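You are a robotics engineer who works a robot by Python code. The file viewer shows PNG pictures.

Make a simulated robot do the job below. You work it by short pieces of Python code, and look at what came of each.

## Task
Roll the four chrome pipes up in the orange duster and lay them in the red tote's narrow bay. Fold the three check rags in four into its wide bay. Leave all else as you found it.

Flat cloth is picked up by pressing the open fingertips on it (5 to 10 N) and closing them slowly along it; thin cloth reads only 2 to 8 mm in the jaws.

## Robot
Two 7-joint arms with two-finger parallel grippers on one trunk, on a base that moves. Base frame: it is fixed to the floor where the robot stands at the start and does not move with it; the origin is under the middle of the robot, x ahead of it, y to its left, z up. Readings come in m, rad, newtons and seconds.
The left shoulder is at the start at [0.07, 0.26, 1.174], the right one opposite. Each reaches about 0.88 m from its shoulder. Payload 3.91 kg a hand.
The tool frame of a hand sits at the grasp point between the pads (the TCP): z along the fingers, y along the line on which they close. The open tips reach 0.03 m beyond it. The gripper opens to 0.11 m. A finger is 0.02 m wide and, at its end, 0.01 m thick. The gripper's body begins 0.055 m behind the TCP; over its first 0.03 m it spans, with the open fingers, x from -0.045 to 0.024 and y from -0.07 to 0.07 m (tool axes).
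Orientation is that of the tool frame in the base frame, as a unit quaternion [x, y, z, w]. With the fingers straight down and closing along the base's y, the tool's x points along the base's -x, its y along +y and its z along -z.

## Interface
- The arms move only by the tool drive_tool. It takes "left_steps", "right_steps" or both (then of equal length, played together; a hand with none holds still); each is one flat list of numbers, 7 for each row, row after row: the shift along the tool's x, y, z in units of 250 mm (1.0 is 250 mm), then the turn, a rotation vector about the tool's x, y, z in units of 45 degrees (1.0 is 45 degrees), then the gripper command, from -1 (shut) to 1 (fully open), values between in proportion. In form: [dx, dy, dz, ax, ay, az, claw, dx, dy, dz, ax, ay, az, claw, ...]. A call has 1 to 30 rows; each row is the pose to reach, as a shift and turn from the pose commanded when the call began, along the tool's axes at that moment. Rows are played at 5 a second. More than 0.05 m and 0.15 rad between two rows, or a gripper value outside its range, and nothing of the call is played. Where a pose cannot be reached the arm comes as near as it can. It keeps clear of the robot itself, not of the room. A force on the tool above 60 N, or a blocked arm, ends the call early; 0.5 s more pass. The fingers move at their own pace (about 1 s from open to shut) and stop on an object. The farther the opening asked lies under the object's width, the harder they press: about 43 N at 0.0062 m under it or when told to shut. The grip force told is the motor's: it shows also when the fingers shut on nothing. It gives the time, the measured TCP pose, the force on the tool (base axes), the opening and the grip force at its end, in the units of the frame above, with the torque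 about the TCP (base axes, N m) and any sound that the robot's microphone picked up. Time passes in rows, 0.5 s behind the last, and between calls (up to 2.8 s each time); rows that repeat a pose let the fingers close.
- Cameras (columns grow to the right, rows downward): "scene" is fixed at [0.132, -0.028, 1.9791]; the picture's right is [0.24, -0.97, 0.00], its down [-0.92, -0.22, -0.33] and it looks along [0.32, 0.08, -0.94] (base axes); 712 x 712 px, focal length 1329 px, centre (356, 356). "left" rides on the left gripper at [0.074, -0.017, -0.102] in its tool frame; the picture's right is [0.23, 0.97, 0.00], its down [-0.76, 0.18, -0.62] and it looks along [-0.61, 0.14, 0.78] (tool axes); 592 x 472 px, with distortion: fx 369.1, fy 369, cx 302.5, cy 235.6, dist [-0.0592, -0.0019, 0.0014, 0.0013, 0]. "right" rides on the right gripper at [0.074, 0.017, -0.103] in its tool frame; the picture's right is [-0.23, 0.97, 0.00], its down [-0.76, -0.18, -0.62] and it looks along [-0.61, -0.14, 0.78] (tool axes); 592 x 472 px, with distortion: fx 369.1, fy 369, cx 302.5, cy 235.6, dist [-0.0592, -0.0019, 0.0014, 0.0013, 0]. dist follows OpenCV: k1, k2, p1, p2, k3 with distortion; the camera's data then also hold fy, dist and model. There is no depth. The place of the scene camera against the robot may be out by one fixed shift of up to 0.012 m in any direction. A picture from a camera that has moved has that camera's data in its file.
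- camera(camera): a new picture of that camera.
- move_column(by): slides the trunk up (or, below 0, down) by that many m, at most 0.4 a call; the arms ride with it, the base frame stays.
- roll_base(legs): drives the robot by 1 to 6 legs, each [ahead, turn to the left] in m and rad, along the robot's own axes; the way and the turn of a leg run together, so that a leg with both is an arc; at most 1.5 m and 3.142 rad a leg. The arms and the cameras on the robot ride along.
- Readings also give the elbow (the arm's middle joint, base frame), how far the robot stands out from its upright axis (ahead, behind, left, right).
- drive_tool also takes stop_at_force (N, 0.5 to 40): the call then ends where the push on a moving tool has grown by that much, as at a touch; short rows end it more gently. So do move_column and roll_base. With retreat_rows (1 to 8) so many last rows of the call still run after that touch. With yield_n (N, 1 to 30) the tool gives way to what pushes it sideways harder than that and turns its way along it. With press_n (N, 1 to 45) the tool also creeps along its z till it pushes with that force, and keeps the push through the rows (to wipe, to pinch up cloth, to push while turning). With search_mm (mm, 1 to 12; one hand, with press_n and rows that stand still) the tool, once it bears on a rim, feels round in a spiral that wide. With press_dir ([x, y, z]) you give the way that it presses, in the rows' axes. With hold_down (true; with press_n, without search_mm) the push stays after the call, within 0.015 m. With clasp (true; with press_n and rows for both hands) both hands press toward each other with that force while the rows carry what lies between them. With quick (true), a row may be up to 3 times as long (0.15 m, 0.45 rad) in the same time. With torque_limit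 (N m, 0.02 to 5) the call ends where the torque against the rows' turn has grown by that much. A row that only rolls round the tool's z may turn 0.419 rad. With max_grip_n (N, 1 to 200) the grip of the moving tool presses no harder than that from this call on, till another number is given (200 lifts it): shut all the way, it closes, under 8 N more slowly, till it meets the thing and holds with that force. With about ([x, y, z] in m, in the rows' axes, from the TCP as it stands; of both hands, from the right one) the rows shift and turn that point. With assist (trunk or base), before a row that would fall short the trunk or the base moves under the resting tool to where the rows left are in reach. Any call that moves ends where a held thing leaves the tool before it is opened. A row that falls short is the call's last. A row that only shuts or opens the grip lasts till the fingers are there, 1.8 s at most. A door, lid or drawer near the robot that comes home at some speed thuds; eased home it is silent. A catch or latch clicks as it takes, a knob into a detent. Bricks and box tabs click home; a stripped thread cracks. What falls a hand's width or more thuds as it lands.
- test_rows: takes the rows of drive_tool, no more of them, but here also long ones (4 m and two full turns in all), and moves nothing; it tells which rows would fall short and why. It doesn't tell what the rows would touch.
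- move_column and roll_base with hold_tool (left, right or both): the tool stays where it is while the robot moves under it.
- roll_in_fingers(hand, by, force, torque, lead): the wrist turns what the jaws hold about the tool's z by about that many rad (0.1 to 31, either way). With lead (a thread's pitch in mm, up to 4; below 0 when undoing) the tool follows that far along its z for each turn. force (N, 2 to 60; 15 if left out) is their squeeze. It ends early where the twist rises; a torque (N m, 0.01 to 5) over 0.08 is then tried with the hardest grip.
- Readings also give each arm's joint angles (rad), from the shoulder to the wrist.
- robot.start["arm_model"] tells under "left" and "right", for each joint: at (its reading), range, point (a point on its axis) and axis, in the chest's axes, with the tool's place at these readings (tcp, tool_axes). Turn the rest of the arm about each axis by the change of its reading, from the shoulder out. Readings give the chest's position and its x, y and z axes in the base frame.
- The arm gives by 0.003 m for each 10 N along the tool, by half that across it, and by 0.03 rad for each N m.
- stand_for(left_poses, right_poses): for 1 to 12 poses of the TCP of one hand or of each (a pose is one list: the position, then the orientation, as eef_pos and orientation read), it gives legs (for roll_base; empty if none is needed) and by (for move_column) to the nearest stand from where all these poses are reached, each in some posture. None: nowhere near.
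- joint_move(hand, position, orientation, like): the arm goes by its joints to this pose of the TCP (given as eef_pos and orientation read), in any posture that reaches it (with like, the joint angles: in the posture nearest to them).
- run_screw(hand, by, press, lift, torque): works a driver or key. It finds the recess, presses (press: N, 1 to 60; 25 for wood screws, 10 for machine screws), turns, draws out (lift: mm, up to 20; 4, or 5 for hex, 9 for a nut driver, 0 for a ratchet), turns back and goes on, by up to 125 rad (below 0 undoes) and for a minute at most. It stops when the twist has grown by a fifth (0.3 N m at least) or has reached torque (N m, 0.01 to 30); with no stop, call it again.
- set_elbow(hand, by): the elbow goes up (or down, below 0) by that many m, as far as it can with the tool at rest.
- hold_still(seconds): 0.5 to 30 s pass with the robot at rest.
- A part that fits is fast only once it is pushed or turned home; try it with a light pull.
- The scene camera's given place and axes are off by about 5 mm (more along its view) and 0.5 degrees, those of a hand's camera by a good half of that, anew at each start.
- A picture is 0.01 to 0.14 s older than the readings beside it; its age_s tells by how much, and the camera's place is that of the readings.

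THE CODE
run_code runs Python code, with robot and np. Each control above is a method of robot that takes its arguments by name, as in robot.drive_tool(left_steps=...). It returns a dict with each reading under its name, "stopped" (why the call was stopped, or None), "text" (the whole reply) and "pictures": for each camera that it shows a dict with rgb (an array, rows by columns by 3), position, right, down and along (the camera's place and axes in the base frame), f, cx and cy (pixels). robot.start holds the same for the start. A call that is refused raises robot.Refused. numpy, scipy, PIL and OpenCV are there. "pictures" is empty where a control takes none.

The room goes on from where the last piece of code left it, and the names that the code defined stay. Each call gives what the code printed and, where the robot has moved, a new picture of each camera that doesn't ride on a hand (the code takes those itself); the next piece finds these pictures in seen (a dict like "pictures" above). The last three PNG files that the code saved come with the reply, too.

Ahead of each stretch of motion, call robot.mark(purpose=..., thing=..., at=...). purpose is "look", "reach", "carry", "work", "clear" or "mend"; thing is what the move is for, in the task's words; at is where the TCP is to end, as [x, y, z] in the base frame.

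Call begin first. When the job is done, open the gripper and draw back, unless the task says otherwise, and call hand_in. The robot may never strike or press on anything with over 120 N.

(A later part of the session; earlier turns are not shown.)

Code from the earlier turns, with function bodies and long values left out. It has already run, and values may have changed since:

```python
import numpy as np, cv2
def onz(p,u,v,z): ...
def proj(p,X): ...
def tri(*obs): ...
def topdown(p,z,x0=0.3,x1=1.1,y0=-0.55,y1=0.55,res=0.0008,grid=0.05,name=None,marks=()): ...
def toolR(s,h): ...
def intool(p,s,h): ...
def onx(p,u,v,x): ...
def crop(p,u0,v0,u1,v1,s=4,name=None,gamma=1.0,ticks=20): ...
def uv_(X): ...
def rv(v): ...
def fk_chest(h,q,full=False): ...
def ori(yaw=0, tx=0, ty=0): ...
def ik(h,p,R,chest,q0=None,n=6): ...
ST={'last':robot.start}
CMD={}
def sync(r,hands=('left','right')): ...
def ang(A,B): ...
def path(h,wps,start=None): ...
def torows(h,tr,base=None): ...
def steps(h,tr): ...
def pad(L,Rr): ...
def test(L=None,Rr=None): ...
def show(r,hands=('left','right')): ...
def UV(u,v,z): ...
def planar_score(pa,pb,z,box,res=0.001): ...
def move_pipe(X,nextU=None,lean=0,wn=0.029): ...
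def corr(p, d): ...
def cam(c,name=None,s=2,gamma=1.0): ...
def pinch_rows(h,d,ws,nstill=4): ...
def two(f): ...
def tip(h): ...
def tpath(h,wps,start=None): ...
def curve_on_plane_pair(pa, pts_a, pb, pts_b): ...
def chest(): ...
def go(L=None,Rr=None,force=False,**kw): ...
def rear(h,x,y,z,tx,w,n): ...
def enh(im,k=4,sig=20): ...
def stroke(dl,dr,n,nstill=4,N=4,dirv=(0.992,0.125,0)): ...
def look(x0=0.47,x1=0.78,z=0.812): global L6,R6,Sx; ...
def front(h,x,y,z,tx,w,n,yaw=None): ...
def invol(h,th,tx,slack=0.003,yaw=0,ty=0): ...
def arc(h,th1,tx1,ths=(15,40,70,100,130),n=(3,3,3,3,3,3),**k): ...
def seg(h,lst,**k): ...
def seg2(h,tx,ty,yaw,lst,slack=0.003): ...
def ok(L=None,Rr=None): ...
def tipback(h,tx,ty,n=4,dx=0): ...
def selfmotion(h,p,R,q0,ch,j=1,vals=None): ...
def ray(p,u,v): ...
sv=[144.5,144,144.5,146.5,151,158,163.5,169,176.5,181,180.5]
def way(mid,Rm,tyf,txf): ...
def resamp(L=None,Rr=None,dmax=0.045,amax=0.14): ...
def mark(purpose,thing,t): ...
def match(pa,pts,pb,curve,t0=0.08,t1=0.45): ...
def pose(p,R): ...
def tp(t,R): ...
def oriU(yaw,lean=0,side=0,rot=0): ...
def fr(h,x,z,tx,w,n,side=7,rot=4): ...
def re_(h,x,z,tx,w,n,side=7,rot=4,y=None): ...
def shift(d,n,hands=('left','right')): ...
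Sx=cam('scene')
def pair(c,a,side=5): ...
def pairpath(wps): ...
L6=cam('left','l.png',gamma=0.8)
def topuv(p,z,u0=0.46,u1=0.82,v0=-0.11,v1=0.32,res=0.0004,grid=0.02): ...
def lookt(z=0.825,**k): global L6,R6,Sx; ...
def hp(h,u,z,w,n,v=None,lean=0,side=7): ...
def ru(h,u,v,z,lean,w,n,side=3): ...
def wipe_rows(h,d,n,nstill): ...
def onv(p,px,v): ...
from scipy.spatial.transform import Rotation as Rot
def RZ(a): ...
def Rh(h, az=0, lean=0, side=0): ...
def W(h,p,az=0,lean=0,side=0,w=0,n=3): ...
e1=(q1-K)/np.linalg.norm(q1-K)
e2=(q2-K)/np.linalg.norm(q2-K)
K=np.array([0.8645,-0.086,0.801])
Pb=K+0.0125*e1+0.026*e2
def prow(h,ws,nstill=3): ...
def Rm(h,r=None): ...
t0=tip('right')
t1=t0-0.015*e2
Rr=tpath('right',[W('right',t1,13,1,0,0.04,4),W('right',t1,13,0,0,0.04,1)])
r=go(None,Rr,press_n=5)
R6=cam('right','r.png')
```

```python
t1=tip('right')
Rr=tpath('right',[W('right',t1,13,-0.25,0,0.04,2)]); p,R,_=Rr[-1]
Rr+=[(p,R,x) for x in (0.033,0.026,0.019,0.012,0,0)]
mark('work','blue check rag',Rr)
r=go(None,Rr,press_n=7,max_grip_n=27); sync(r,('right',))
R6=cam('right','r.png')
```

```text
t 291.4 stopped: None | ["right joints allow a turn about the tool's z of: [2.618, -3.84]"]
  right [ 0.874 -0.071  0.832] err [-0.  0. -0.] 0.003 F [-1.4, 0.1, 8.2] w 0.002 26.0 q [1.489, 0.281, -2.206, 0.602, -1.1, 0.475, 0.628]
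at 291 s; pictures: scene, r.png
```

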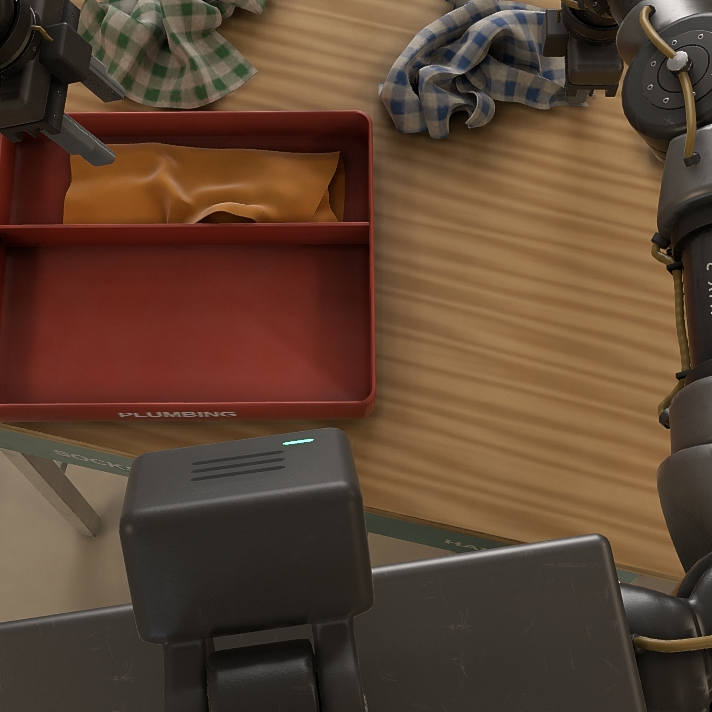

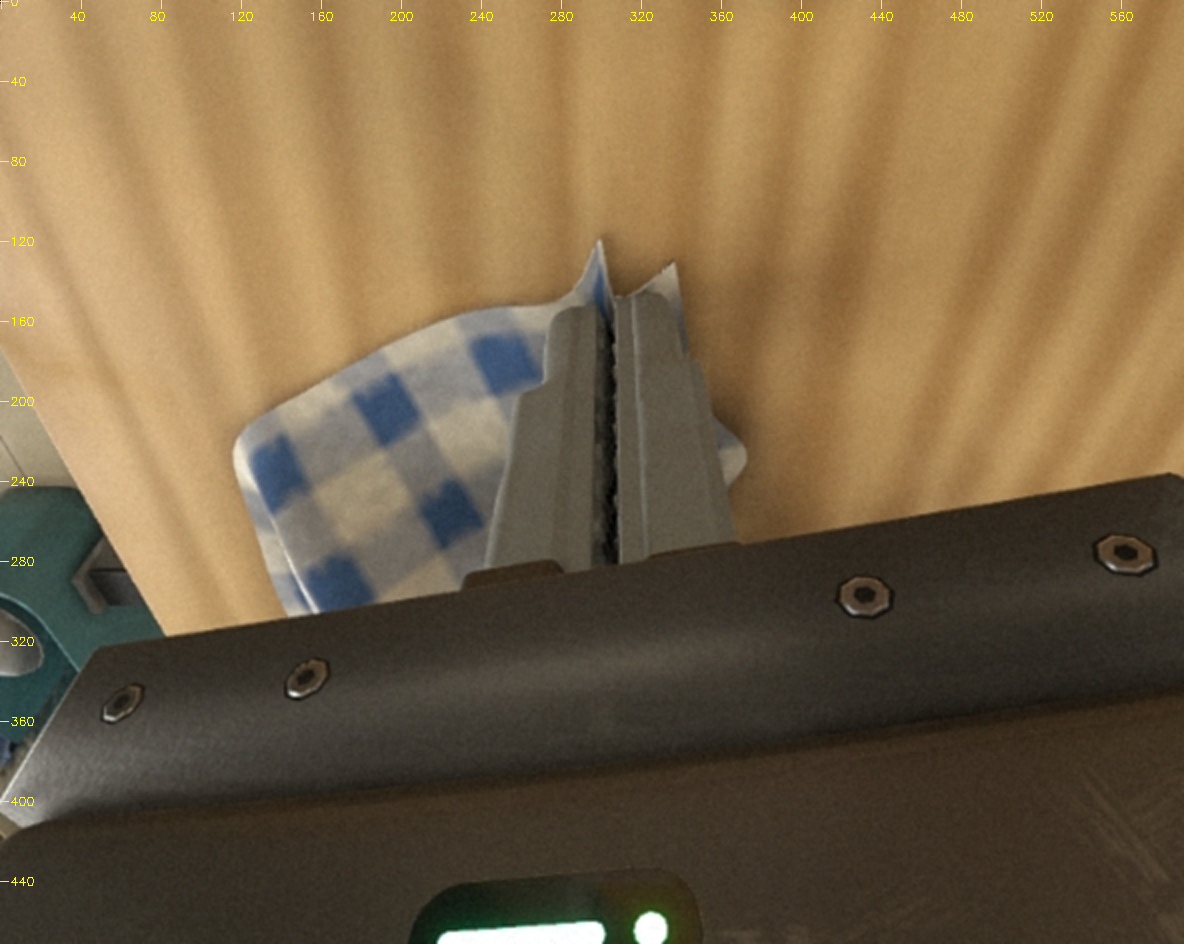

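```python
def base(): 
    r=ST['last']; k=[x for x in r if 'heading' in x][0]; return np.array(r[k],float)
print(base())
def pre(wp,dth):
    # waypoint given for after a base turn by dth -> the same waypoint before the turn
    b=base(); c=np.array([b[0],b[1],0]); Rz=RZ(-np.degrees(dth))
    return (c+Rz@(wp[0]-c),Rz@wp[1],wp[2],wp[3])
dth=-0.34
CMD['right'][2]=0.0
Rr=tpath('right',[W('right',[0.87,-0.06,0.86],13,3,0,0,2),W('right',[0.83,-0.03,0.99],14,12,3,0,3),W('right',[0.74,-0.015,1.13],17,18,6,0,4),pre(W('right',[0.62,-0.17,1.21],0,18,8,0,4),dth)])
L=tpath('left',[pre(W('left',[0.60,0.02,1.03],-8,0,72,0.05,13),dth)])
L,Rr=resamp(L,Rr); print(len(L),L[-1][0],Rr[-1][0]); print(ok(L,Rr))
```

```text
[ 0.122 -0.009  0.39 ]
14 [0.557 0.206 1.039] [ 0.638 -0.002  1.238]
(True, 'every row is in reach')
at 291 s; pictures: scene
```

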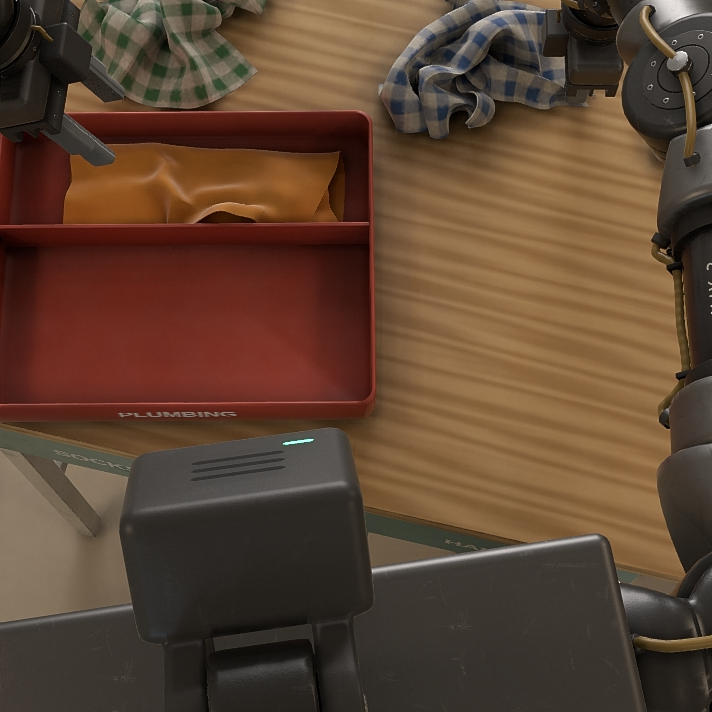

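```python
mark('carry','blue check rag',Rr)
r=go(L,Rr)
def turn(dth,purpose,thing,h='right'):
    b=base(); c=np.array([b[0],b[1],0]); p=c+RZ(np.degrees(dth))@(CMD[h][0]-c)
    robot.mark(purpose=purpose,thing=thing,at=[float(x) for x in p])
    w={k:CMD[k][2] for k in CMD}
    r=robot.roll_base(legs=[[0,dth]]); ST['last']=r; b2=base()
    Rz=RZ(np.degrees(b2[2]-b[2])); c2=np.array([b2[0],b2[1],0])
    for k in CMD: CMD[k]=[c2+Rz@(CMD[k][0]-c),Rz@CMD[k][1],w[k]]
    show(r); print(b2); return r
r=turn(dth,'carry','blue check rag')
def pics(s=2):
    global L6,R6,Sx
    L6=cam('left','l.png'); R6=cam('right','r.png'); Sx=robot.camera(camera='scene')['pictures']['scene']
pics()
```

```text
t 294.7 stopped: None | ["left joints allow a turn about the tool's z of: [4.363, -1.92]", "right joints allow a turn about the tool's z of: [1.396, -4.538]"]
  left [0.559 0.206 1.037] err [ 0.001 -0.    -0.002] 0.006 F [-0.6, -0.2, -0.4] w 0.05 0.0 q [1.271, 0.66, -1.403, 1.819, -0.55, 0.489, 1.108]
  right [ 0.639 -0.002  1.234] err [ 0.001  0.    -0.004] 0.006 F [0.3, 0.1, -1.0] w 0.002 25.8 q [2.45, 0.583, -1.854, 2.053, -1.257, 0.443, 1.548]
t 297.0 stopped: None | []
  left [0.604 0.048 1.037] err [-0.001 -0.008 -0.002] 0.014 F [-0.5, -0.1, -0.6] w 0.05 0.1 q [1.269, 0.658, -1.403, 1.819, -0.55, 0.487, 1.108]
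  right [ 0.611 -0.174  1.234] err [-0.003 -0.008 -0.004] 0.009 F [-0.5, 0.2, -0.2] w 0.002 26.1 q [2.45, 0.585, -1.854, 2.054, -1.257, 0.442, 1.548]
[ 0.124 -0.006  0.061]
at 301 s; pictures: scene, l.png, r.png
```

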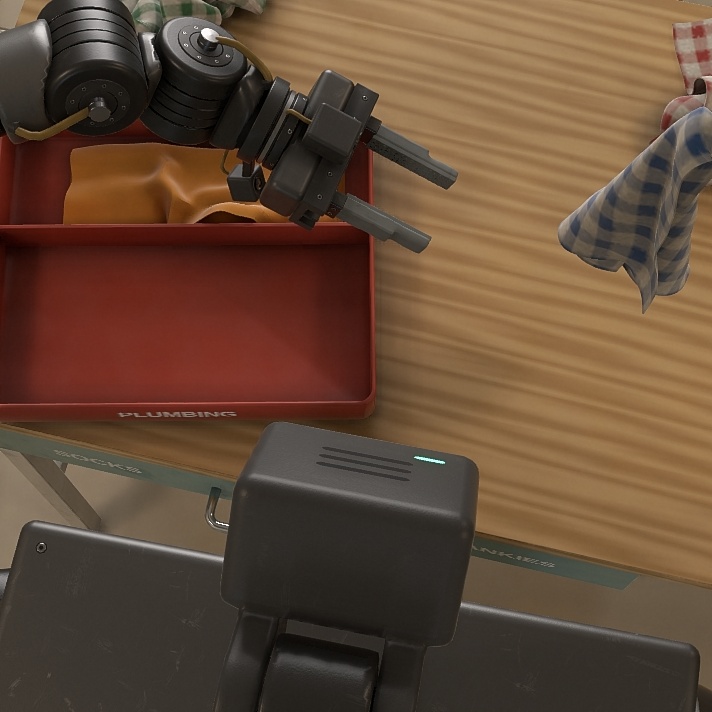

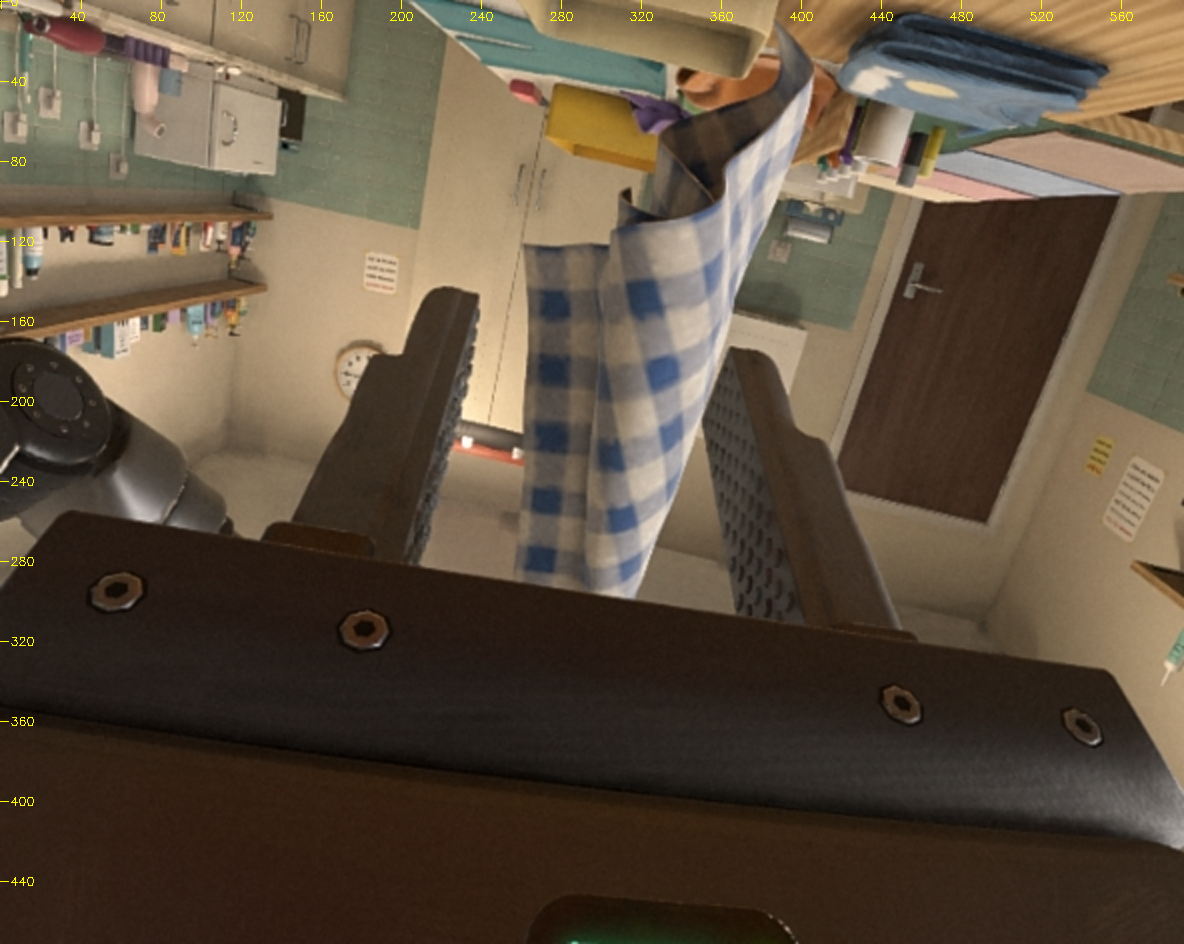

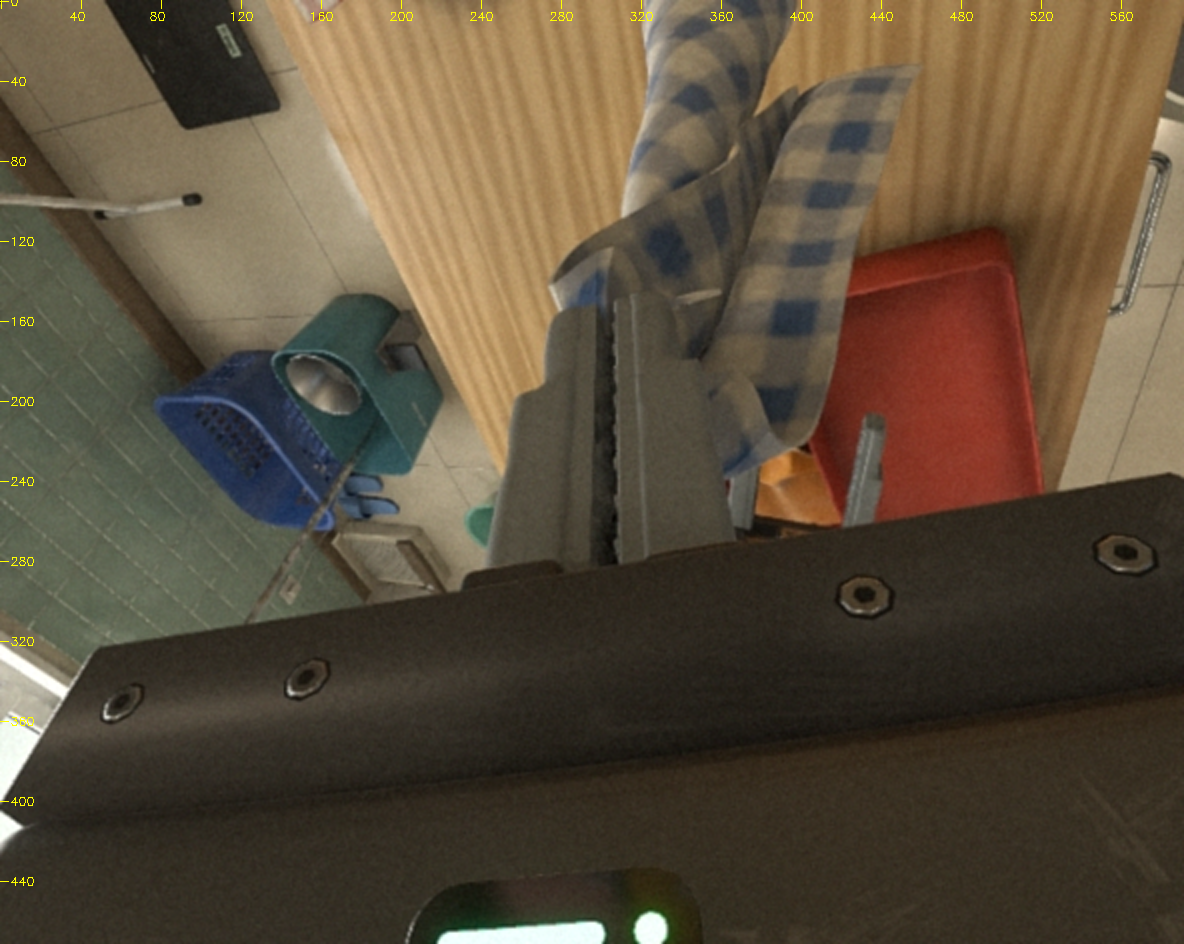

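```python
B,_=tri((L6,261.5,121.5),(R6,459,33),(Sx,643.5,313)); print(B,_)
print(tri((L6,261.5,121.5),(R6,459,33)),tri((L6,261.5,121.5),(Sx,643.5,313)))
crop(L6,230,60,400,300,5,'b.png'); crop(R6,330,10,480,240,5,'c.png'); crop(Sx,540,90,712,330,5,'d.png',0.8)
```

```text
[ 0.554 -0.151  1.02 ] [0.0017, 0.0074, 0.0063]
(array([ 0.557, -0.146,  1.02 ]), [0.0036, 0.0036]) (array([ 0.55 , -0.155,  1.02 ]), [0.0015, 0.0015])
at 301 s; pictures: b.png, c.png, d.png
```

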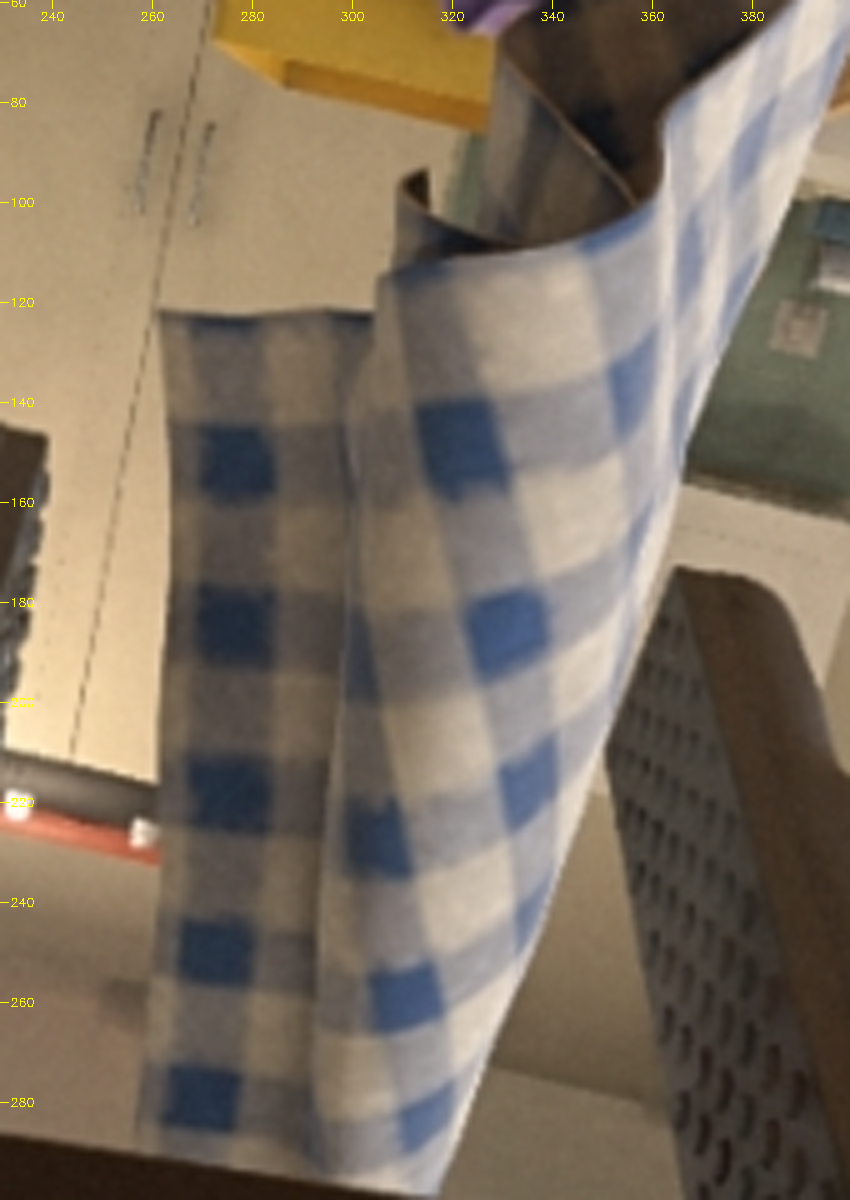

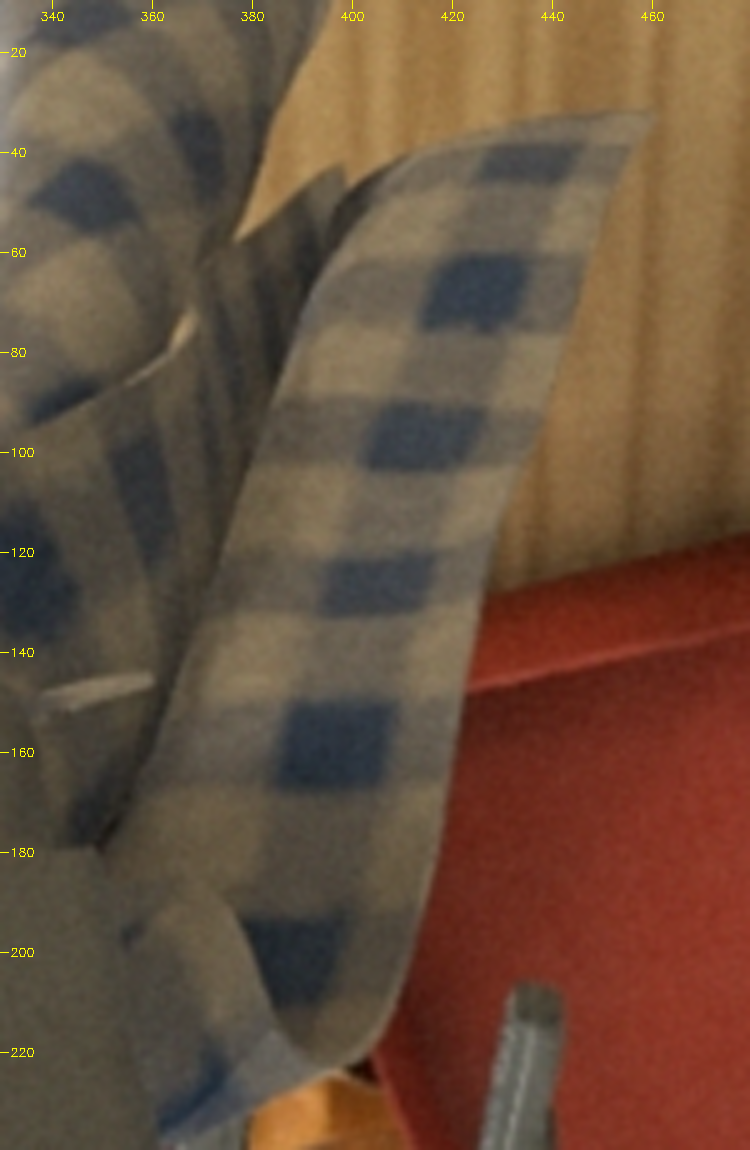

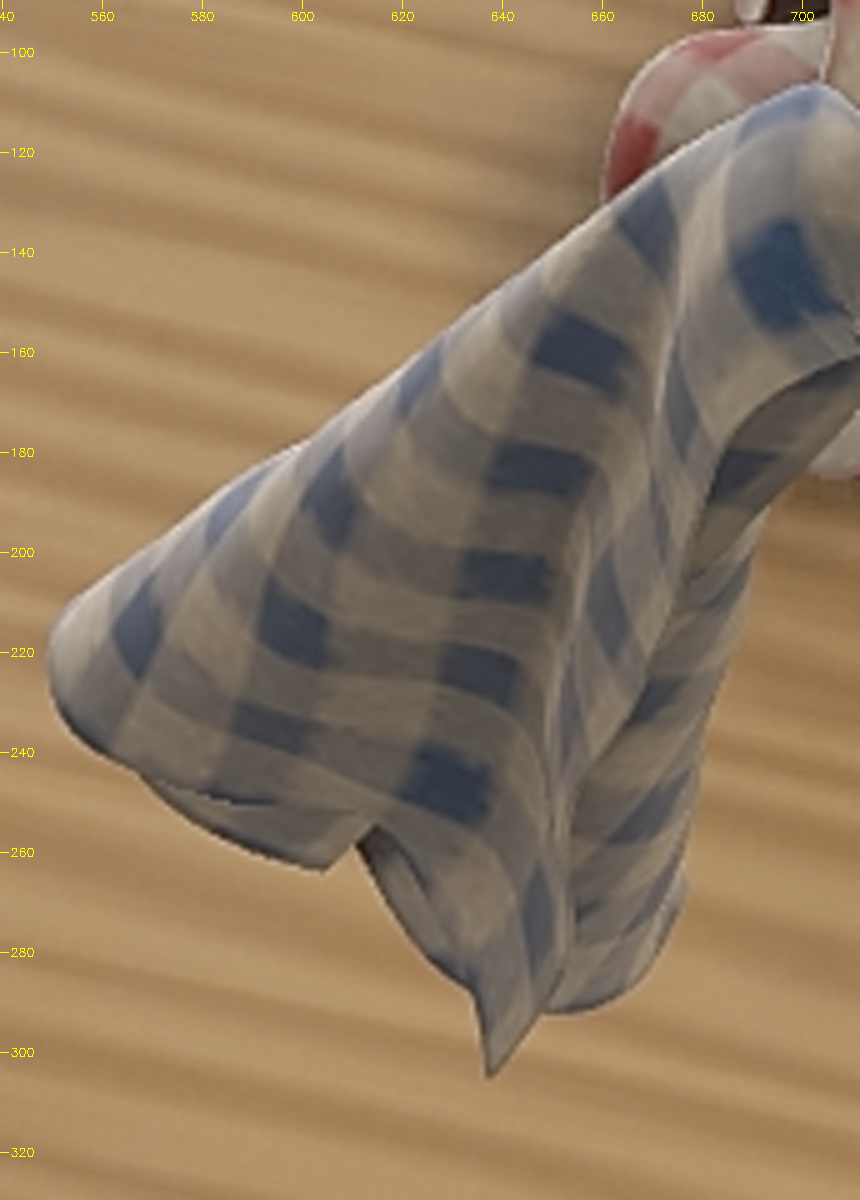

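```python
L7=robot.camera(camera='left')['pictures']['left']; R7=robot.camera(camera='right')['pictures']['right']; S7=robot.camera(camera='scene')['pictures']['scene']
crop(L7,230,60,400,300,5,'b.png'); crop(R7,330,10,480,240,5,'c.png'); crop(S7,540,90,712,330,5,'d.png',0.8)
for a,b in [((261.5,121.5),(460,32)),((277,152),(435,42)),((276,185),(425,68)),((276,218),(414,97)),((273,250),(405,126)),((296,121),(411,41))]:
    print(tri((L6,*a),(R6,*b)))
```

```text
(array([ 0.556, -0.147,  1.02 ]), [0.0033, 0.0033])
(array([ 0.573, -0.15 ,  1.042]), [0.0029, 0.0029])
(array([ 0.579, -0.145,  1.07 ]), [0.003, 0.003])
(array([ 0.584, -0.14 ,  1.098]), [0.0025, 0.0025])
(array([ 0.588, -0.139,  1.129]), [0.0023, 0.0023])
(array([ 0.588, -0.142,  1.014]), [0.0065, 0.0065])
at 304 s; pictures: b.png, c.png, d.png
```

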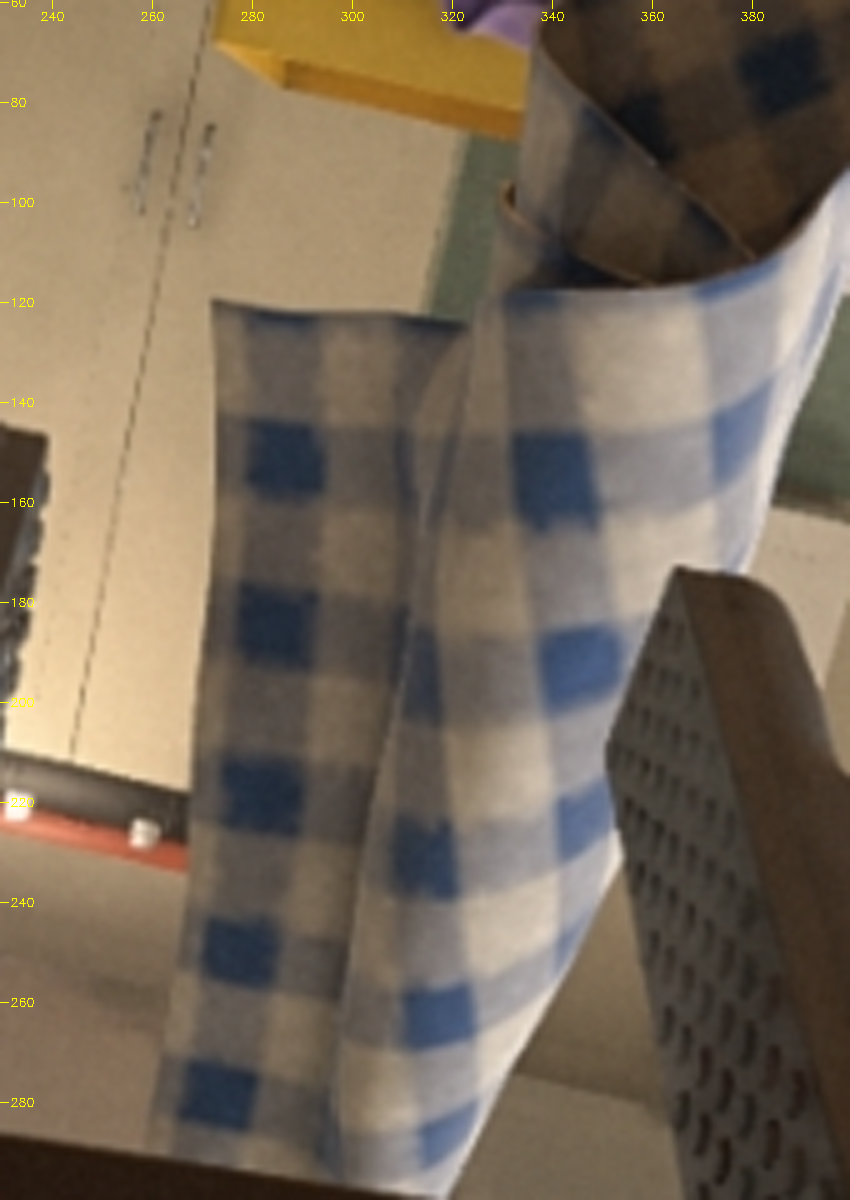

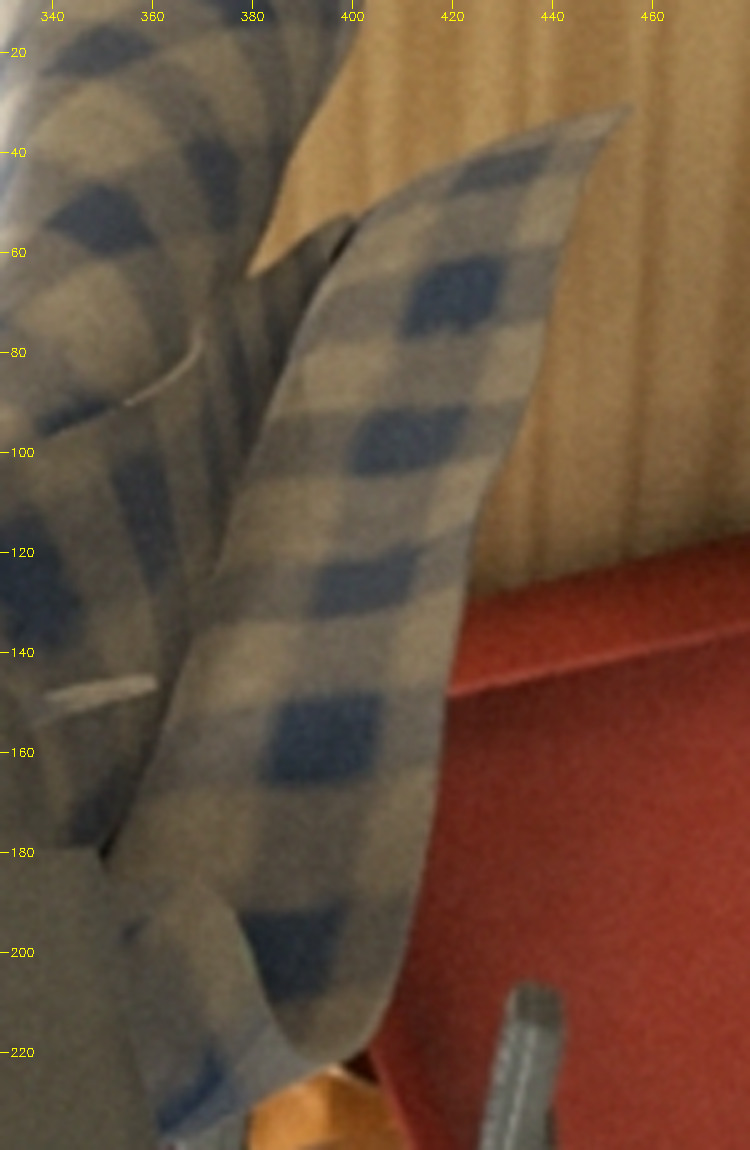

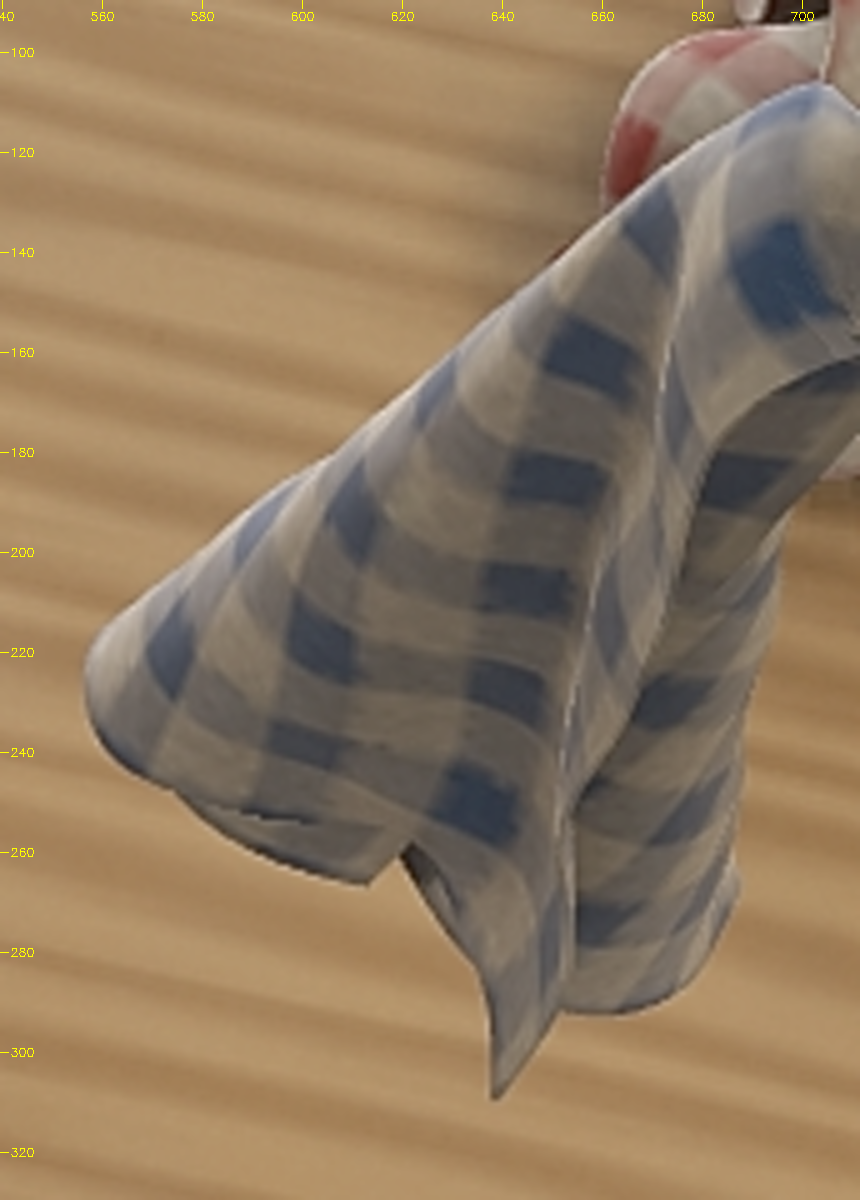

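```python
from scipy.spatial.transform import Slerp
def ease(h,tr,n,start=None,k=1.0):
    # retime a list of rows with a smooth start and stop, n rows
    s=start or CMD[h]; P=np.array([s[0]]+[t[0] for t in tr]); Wd=np.array([s[2]]+[t[2] for t in tr],float)
    sl=Slerp(np.arange(len(P)),Rot.from_matrix(np.array([s[1]]+[t[1] for t in tr])))
    out=[]
    for i in range(1,n+1):
        x=i/n; y=(1-k)*x+k*(x-np.sin(2*np.pi*x)/(2*np.pi)*0.75); y=min(y*(len(P)-1),len(P)-1)
        ar=np.arange(len(P))
        out.append((np.array([np.interp(y,ar,P[:,j]) for j in range(3)]),sl(y).as_matrix(),float(np.interp(y,ar,Wd))))
    return out
tR=tip('right'); B=np.array([0.556,-0.151,1.02]); print(tR)
for spin,tgt,ln in [(-65,[0.67,-0.15,1.205],6),(-60,[0.68,-0.14,1.205],6),(-70,[0.66,-0.15,1.205],6)]:
    tgt=np.array(tgt); B2=tgt+RZ(spin)@(B-tR); fa=20+spin
    Rl=Rh('left',fa+90,0,80); f=Rl[:,2]
    Rr=ease('right',tpath('right',[W('right',tgt,spin,ln,8,0,12)]),14)
    L=ease('left',tpath('left',[W('left',B2-0.055*f+[0,0,0.014],fa+90,0,80,0.045,12)]),14)
    L2=L+tpath('left',[W('left',B2+0.02*f+[0,0,0.014],fa+90,0,80,0.045,3)],start=L[-1]); R2=Rr+[Rr[-1]]*3
    print(spin,B2,ok(L2,R2))
```

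```text
[ 0.623 -0.162  1.21 ]
-65 [ 0.651 -0.085  1.015] (True, 'every row is in reach')
-60 [ 0.656 -0.076  1.015] (True, 'every row is in reach')
-70 [ 0.647 -0.083  1.015] (True, 'every row is in reach')
at 304 s; pictures: scene
```

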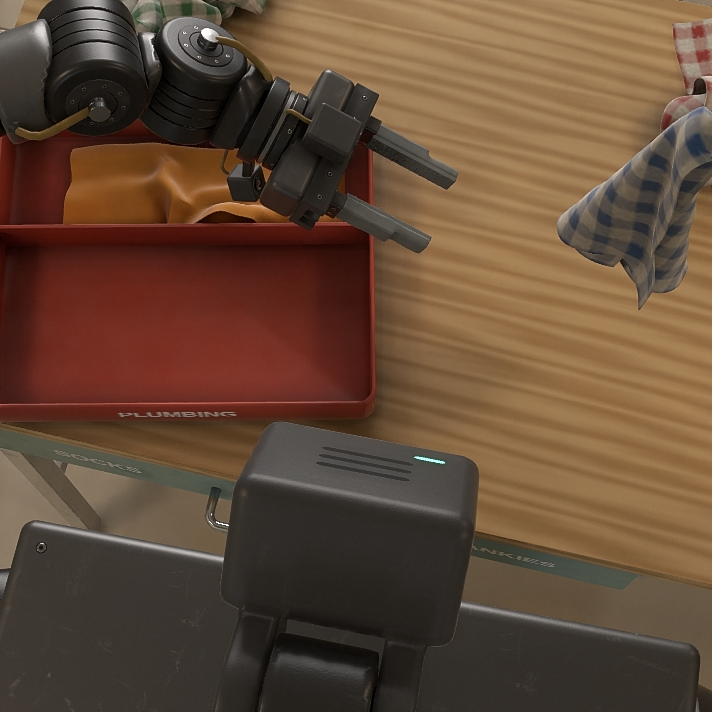

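```python
spin,tgt,ln=-60,np.array([0.67,-0.145,1.205]),12
B2=tgt+RZ(spin)@(B-tR); fa=20+spin
Rl=Rh('left',fa+90,0,80); f=Rl[:,2]
Rr=ease('right',tpath('right',[W('right',tgt,spin,ln,8,0,12)]),14)
L=ease('left',tpath('left',[W('left',B2-0.05*f+[0,0,0.014],fa+90,0,80,0.045,12)]),14)
print(ok(L,Rr))
mark('reach','blue check rag',L)
r=go(L,Rr)
def snap():
    global L6,R6,Sx
    L6=robot.camera(camera='left')['pictures']['left']; R6=robot.camera(camera='right')['pictures']['right']; Sx=robot.camera(camera='scene')['pictures']['scene']
def sv(p,name,s=2): crop(p,0,0,592,300,s,name)
snap(); sv(L6,'l.png'); sv(R6,'r.png')
print(B2,[proj(p,B2) for p in (L6,R6,Sx)])
```

```text
(True, 'every row is in reach')
Traceback (most recent call last):
  File "code138", line 8, in <module>
    r=go(L,Rr)
  File "code29", line 8, in go
    s_=steps(h,t);assert kw.get('quick') or (s_[0]<=0.05 and s_[1]<=0.1501),(h,s_)
                         ^^^^^^^^^^^^^^^^^^^^^^^^^^^^^^^^^^^^^^^^^^^^^^^^^^
AssertionError: ('left', (np.float64(0.0144), np.float64(0.16)))
at 304 s; pictures: scene
```

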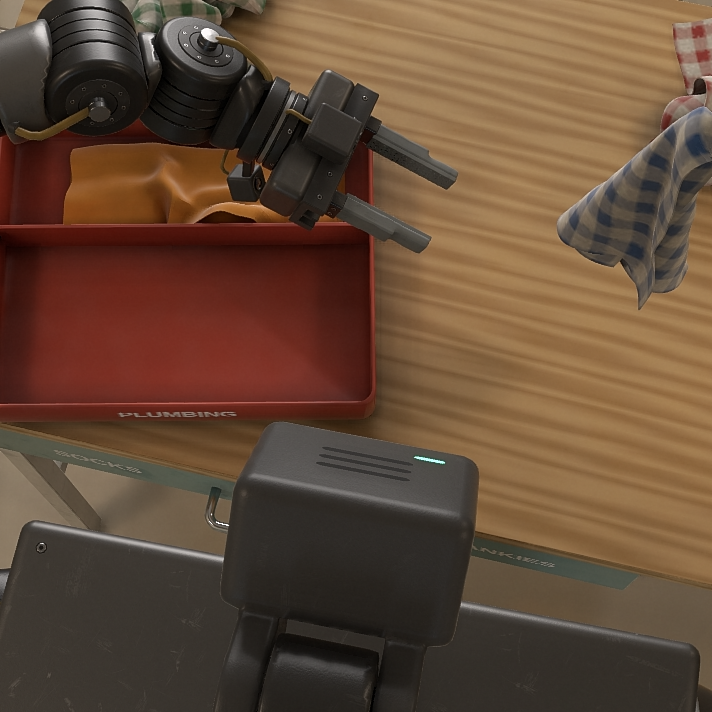

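```python
Rr=ease('right',tpath('right',[W('right',tgt,spin,ln,8,0,12)]),16)
L=ease('left',tpath('left',[W('left',B2-0.05*f+[0,0,0.014],fa+90,0,80,0.045,12)]),16)
mark('reach','blue check rag',L)
r=go(L,Rr)
def snap():
    global L6,R6,Sx
    L6=robot.camera(camera='left')['pictures']['left']; R6=robot.camera(camera='right')['pictures']['right']; Sx=robot.camera(camera='scene')['pictures']['scene']
def sv(p,name,s=2): crop(p,0,0,592,300,s,name)
snap(); sv(L6,'l.png'); sv(R6,'r.png')
print(B2,[proj(p,B2) for p in (L6,R6,Sx)])
```

```text
t 307.7 stopped: None | ["left joints allow a turn about the tool's z of: [3.491, -2.443]", "right joints allow a turn about the tool's z of: [0.524, -5.585]"]
  left [ 0.583 -0.037  1.041] err [-0.002 -0.007 -0.002] 0.011 F [-0.8, 0.2, -0.1] w 0.0439 0.1 q [0.618, 0.286, -1.206, 2.281, 0.312, -1.042, 0.461]
  right [ 0.66  -0.149  1.23 ] err [-0.003 -0.007 -0.004] 0.009 F [-0.5, 0.4, -0.2] w 0.002 25.8 q [2.51, 0.232, -2.166, 1.731, -1.216, 0.607, 2.44]
OFF ['left', 'right']
[ 0.646 -0.081  1.015] [array([[319.784, 111.722]]), array([[444.369,  30.052]]), array([[572.318, 186.097]])]
at 308 s; pictures: scene, l.png, r.png
```

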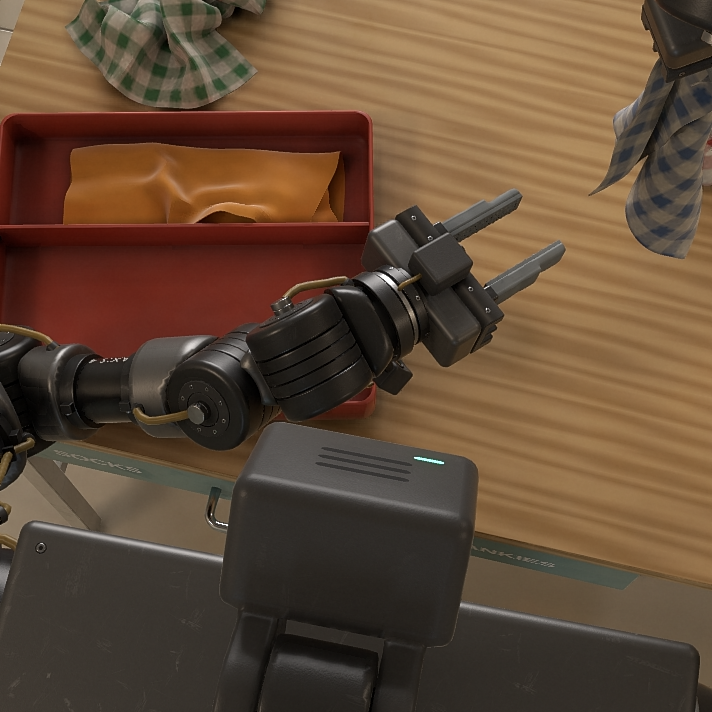

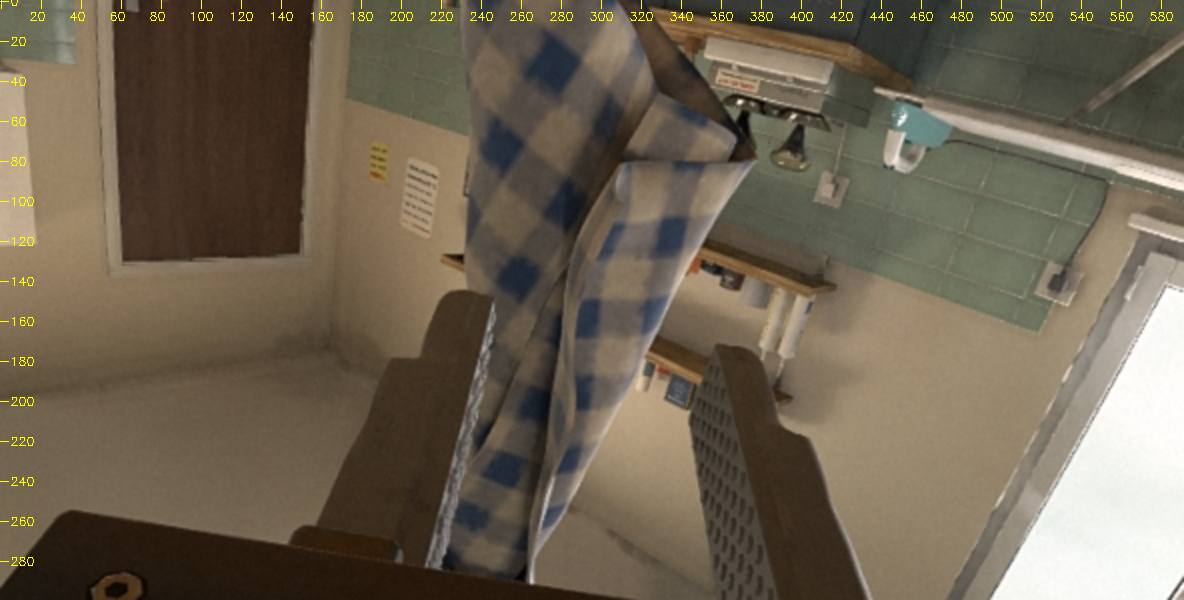

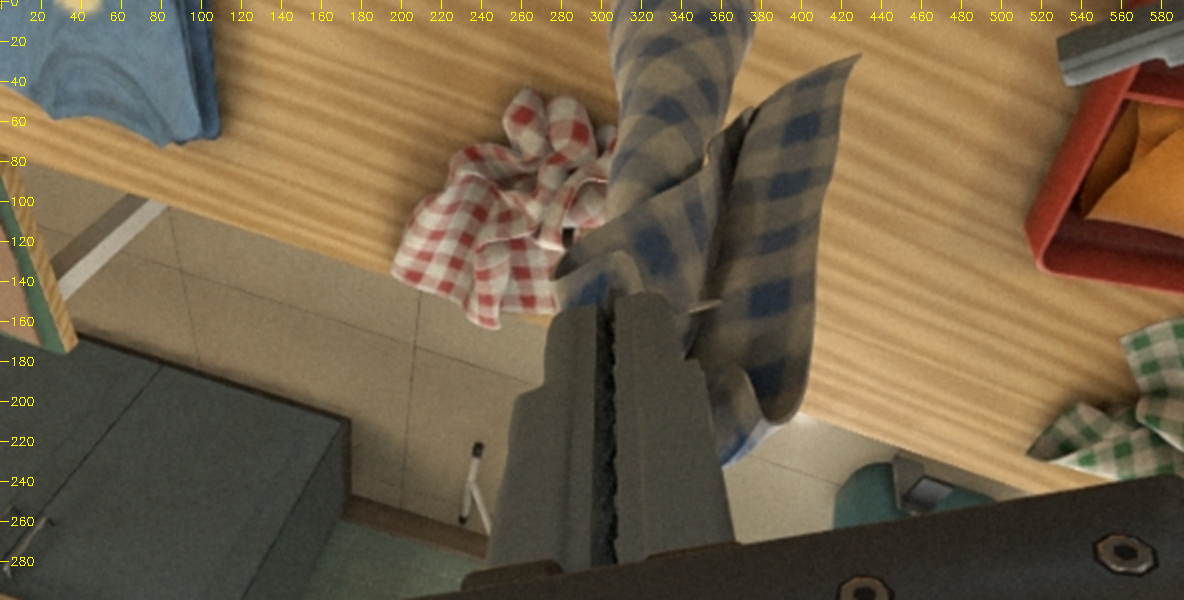

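```python
def resync(dz=0.002):
    r=ST['last']
    for h in ('left','right'):
        CMD[h]=[np.array(r[h+'_eef_pos'])+[0,0,dz],Rm(h),CMD[h][2]]
resync(); print(base())
print(tri((R6,429.5,27),(Sx,588.5,195.5)),tri((L6,311,100),(R6,429.5,27),(Sx,588.5,195.5)))
crop(L6,240,30,400,230,5,'b.png',0.7); crop(Sx,560,40,712,270,5,'d.png',0.7)
print(tip('left'))
```

```text
[ 0.124 -0.006  0.061]
(array([ 0.646, -0.094,  1.01 ]), [0.0035, 0.0035]) (array([ 0.647, -0.093,  1.011]), [0.0029, 0.0021, 0.005])
[ 0.606 -0.057  1.037]
at 308 s; pictures: b.png, d.png
```

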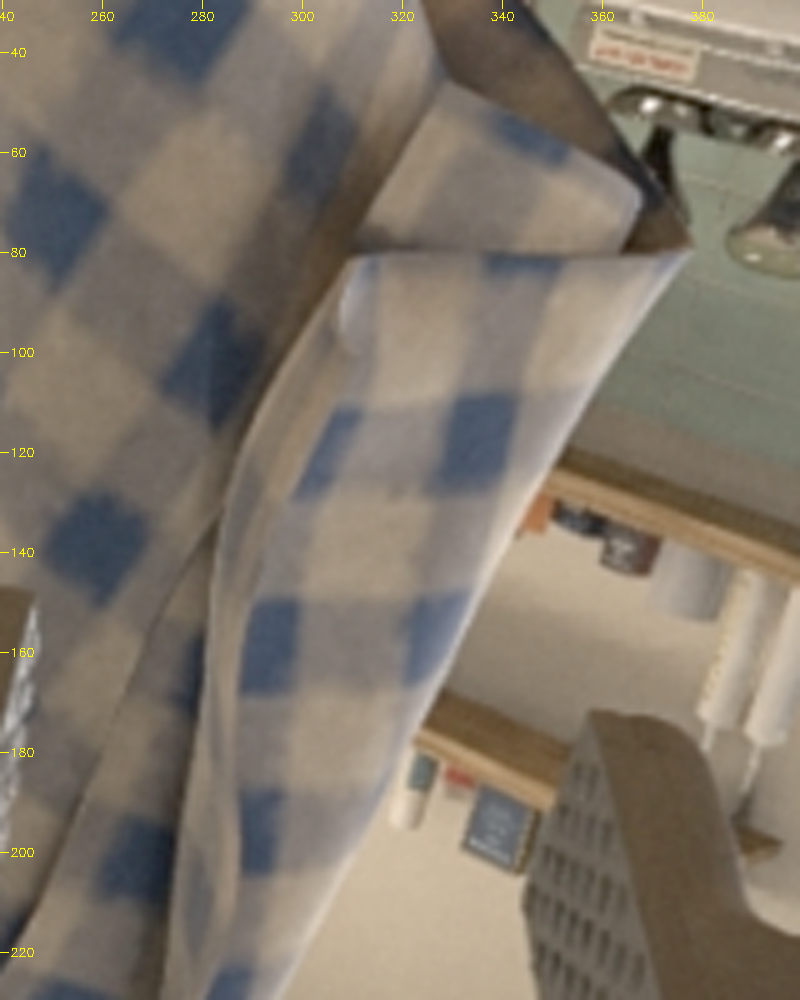

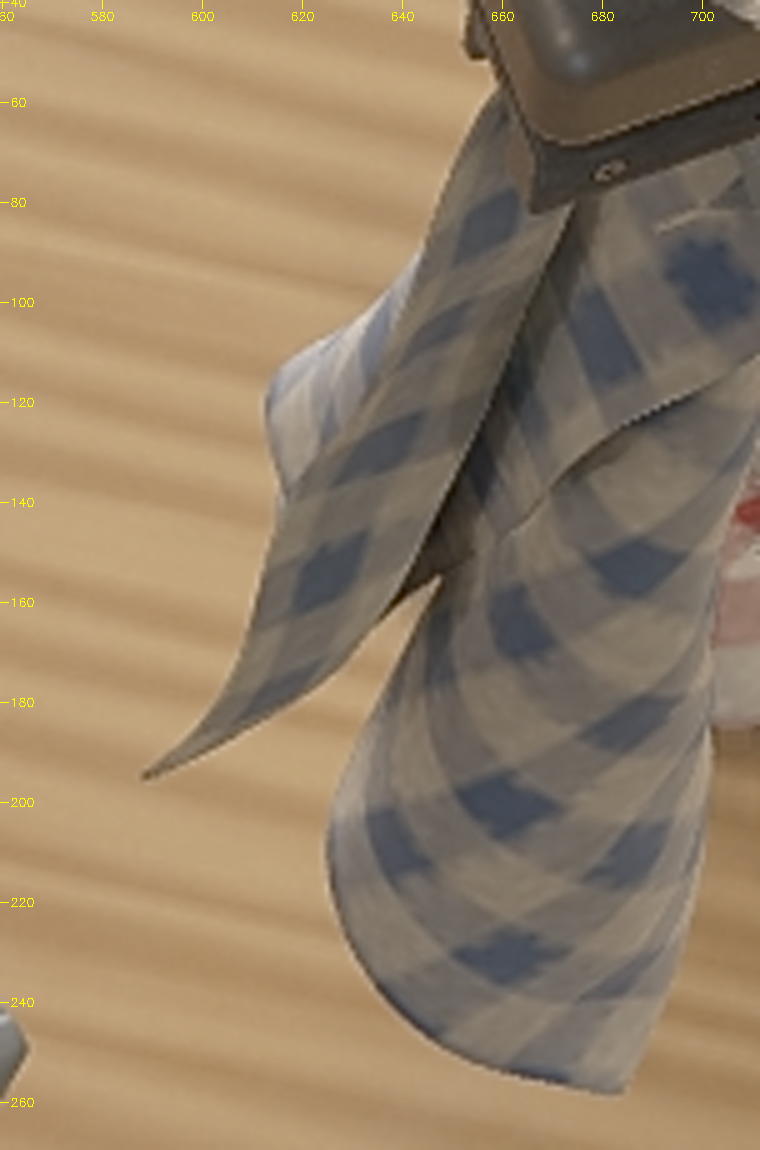

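```python
B=np.array([0.647,-0.093,1.011])
Rl=Rh('left',49,0,80); f=Rl[:,2]; fh=np.array([f[0],f[1],0]); fh/=np.linalg.norm(fh)
g=B+0.024*fh+[0,0,0.010]
L=tpath('left',[W('left',g-0.03*f,49,0,80,0.04,2),W('left',g,49,0,80,0.036,3),W('left',g,49,0,80,0,1),W('left',g,49,0,80,0,1)])
print(ok(L,None))
mark('reach','blue check rag',L)
r=go(L,None,max_grip_n=27)
snap(); sv(L6,'l.png'); sv(R6,'r.png')
```

```text
(True, 'every row is in reach')
t 311.2 stopped: None | ["left joints allow a turn about the tool's z of: [4.538, -2.269]"]
  left [ 0.643 -0.089  1.024] err [ 0.    -0.    -0.002] 0.006 F [-0.6, 0.3, -0.3] w 0.002 25.8 q [0.728, 0.188, -1.225, 2.0, 0.195, -0.897, 0.641]
at 311 s; pictures: scene, l.png, r.png
```

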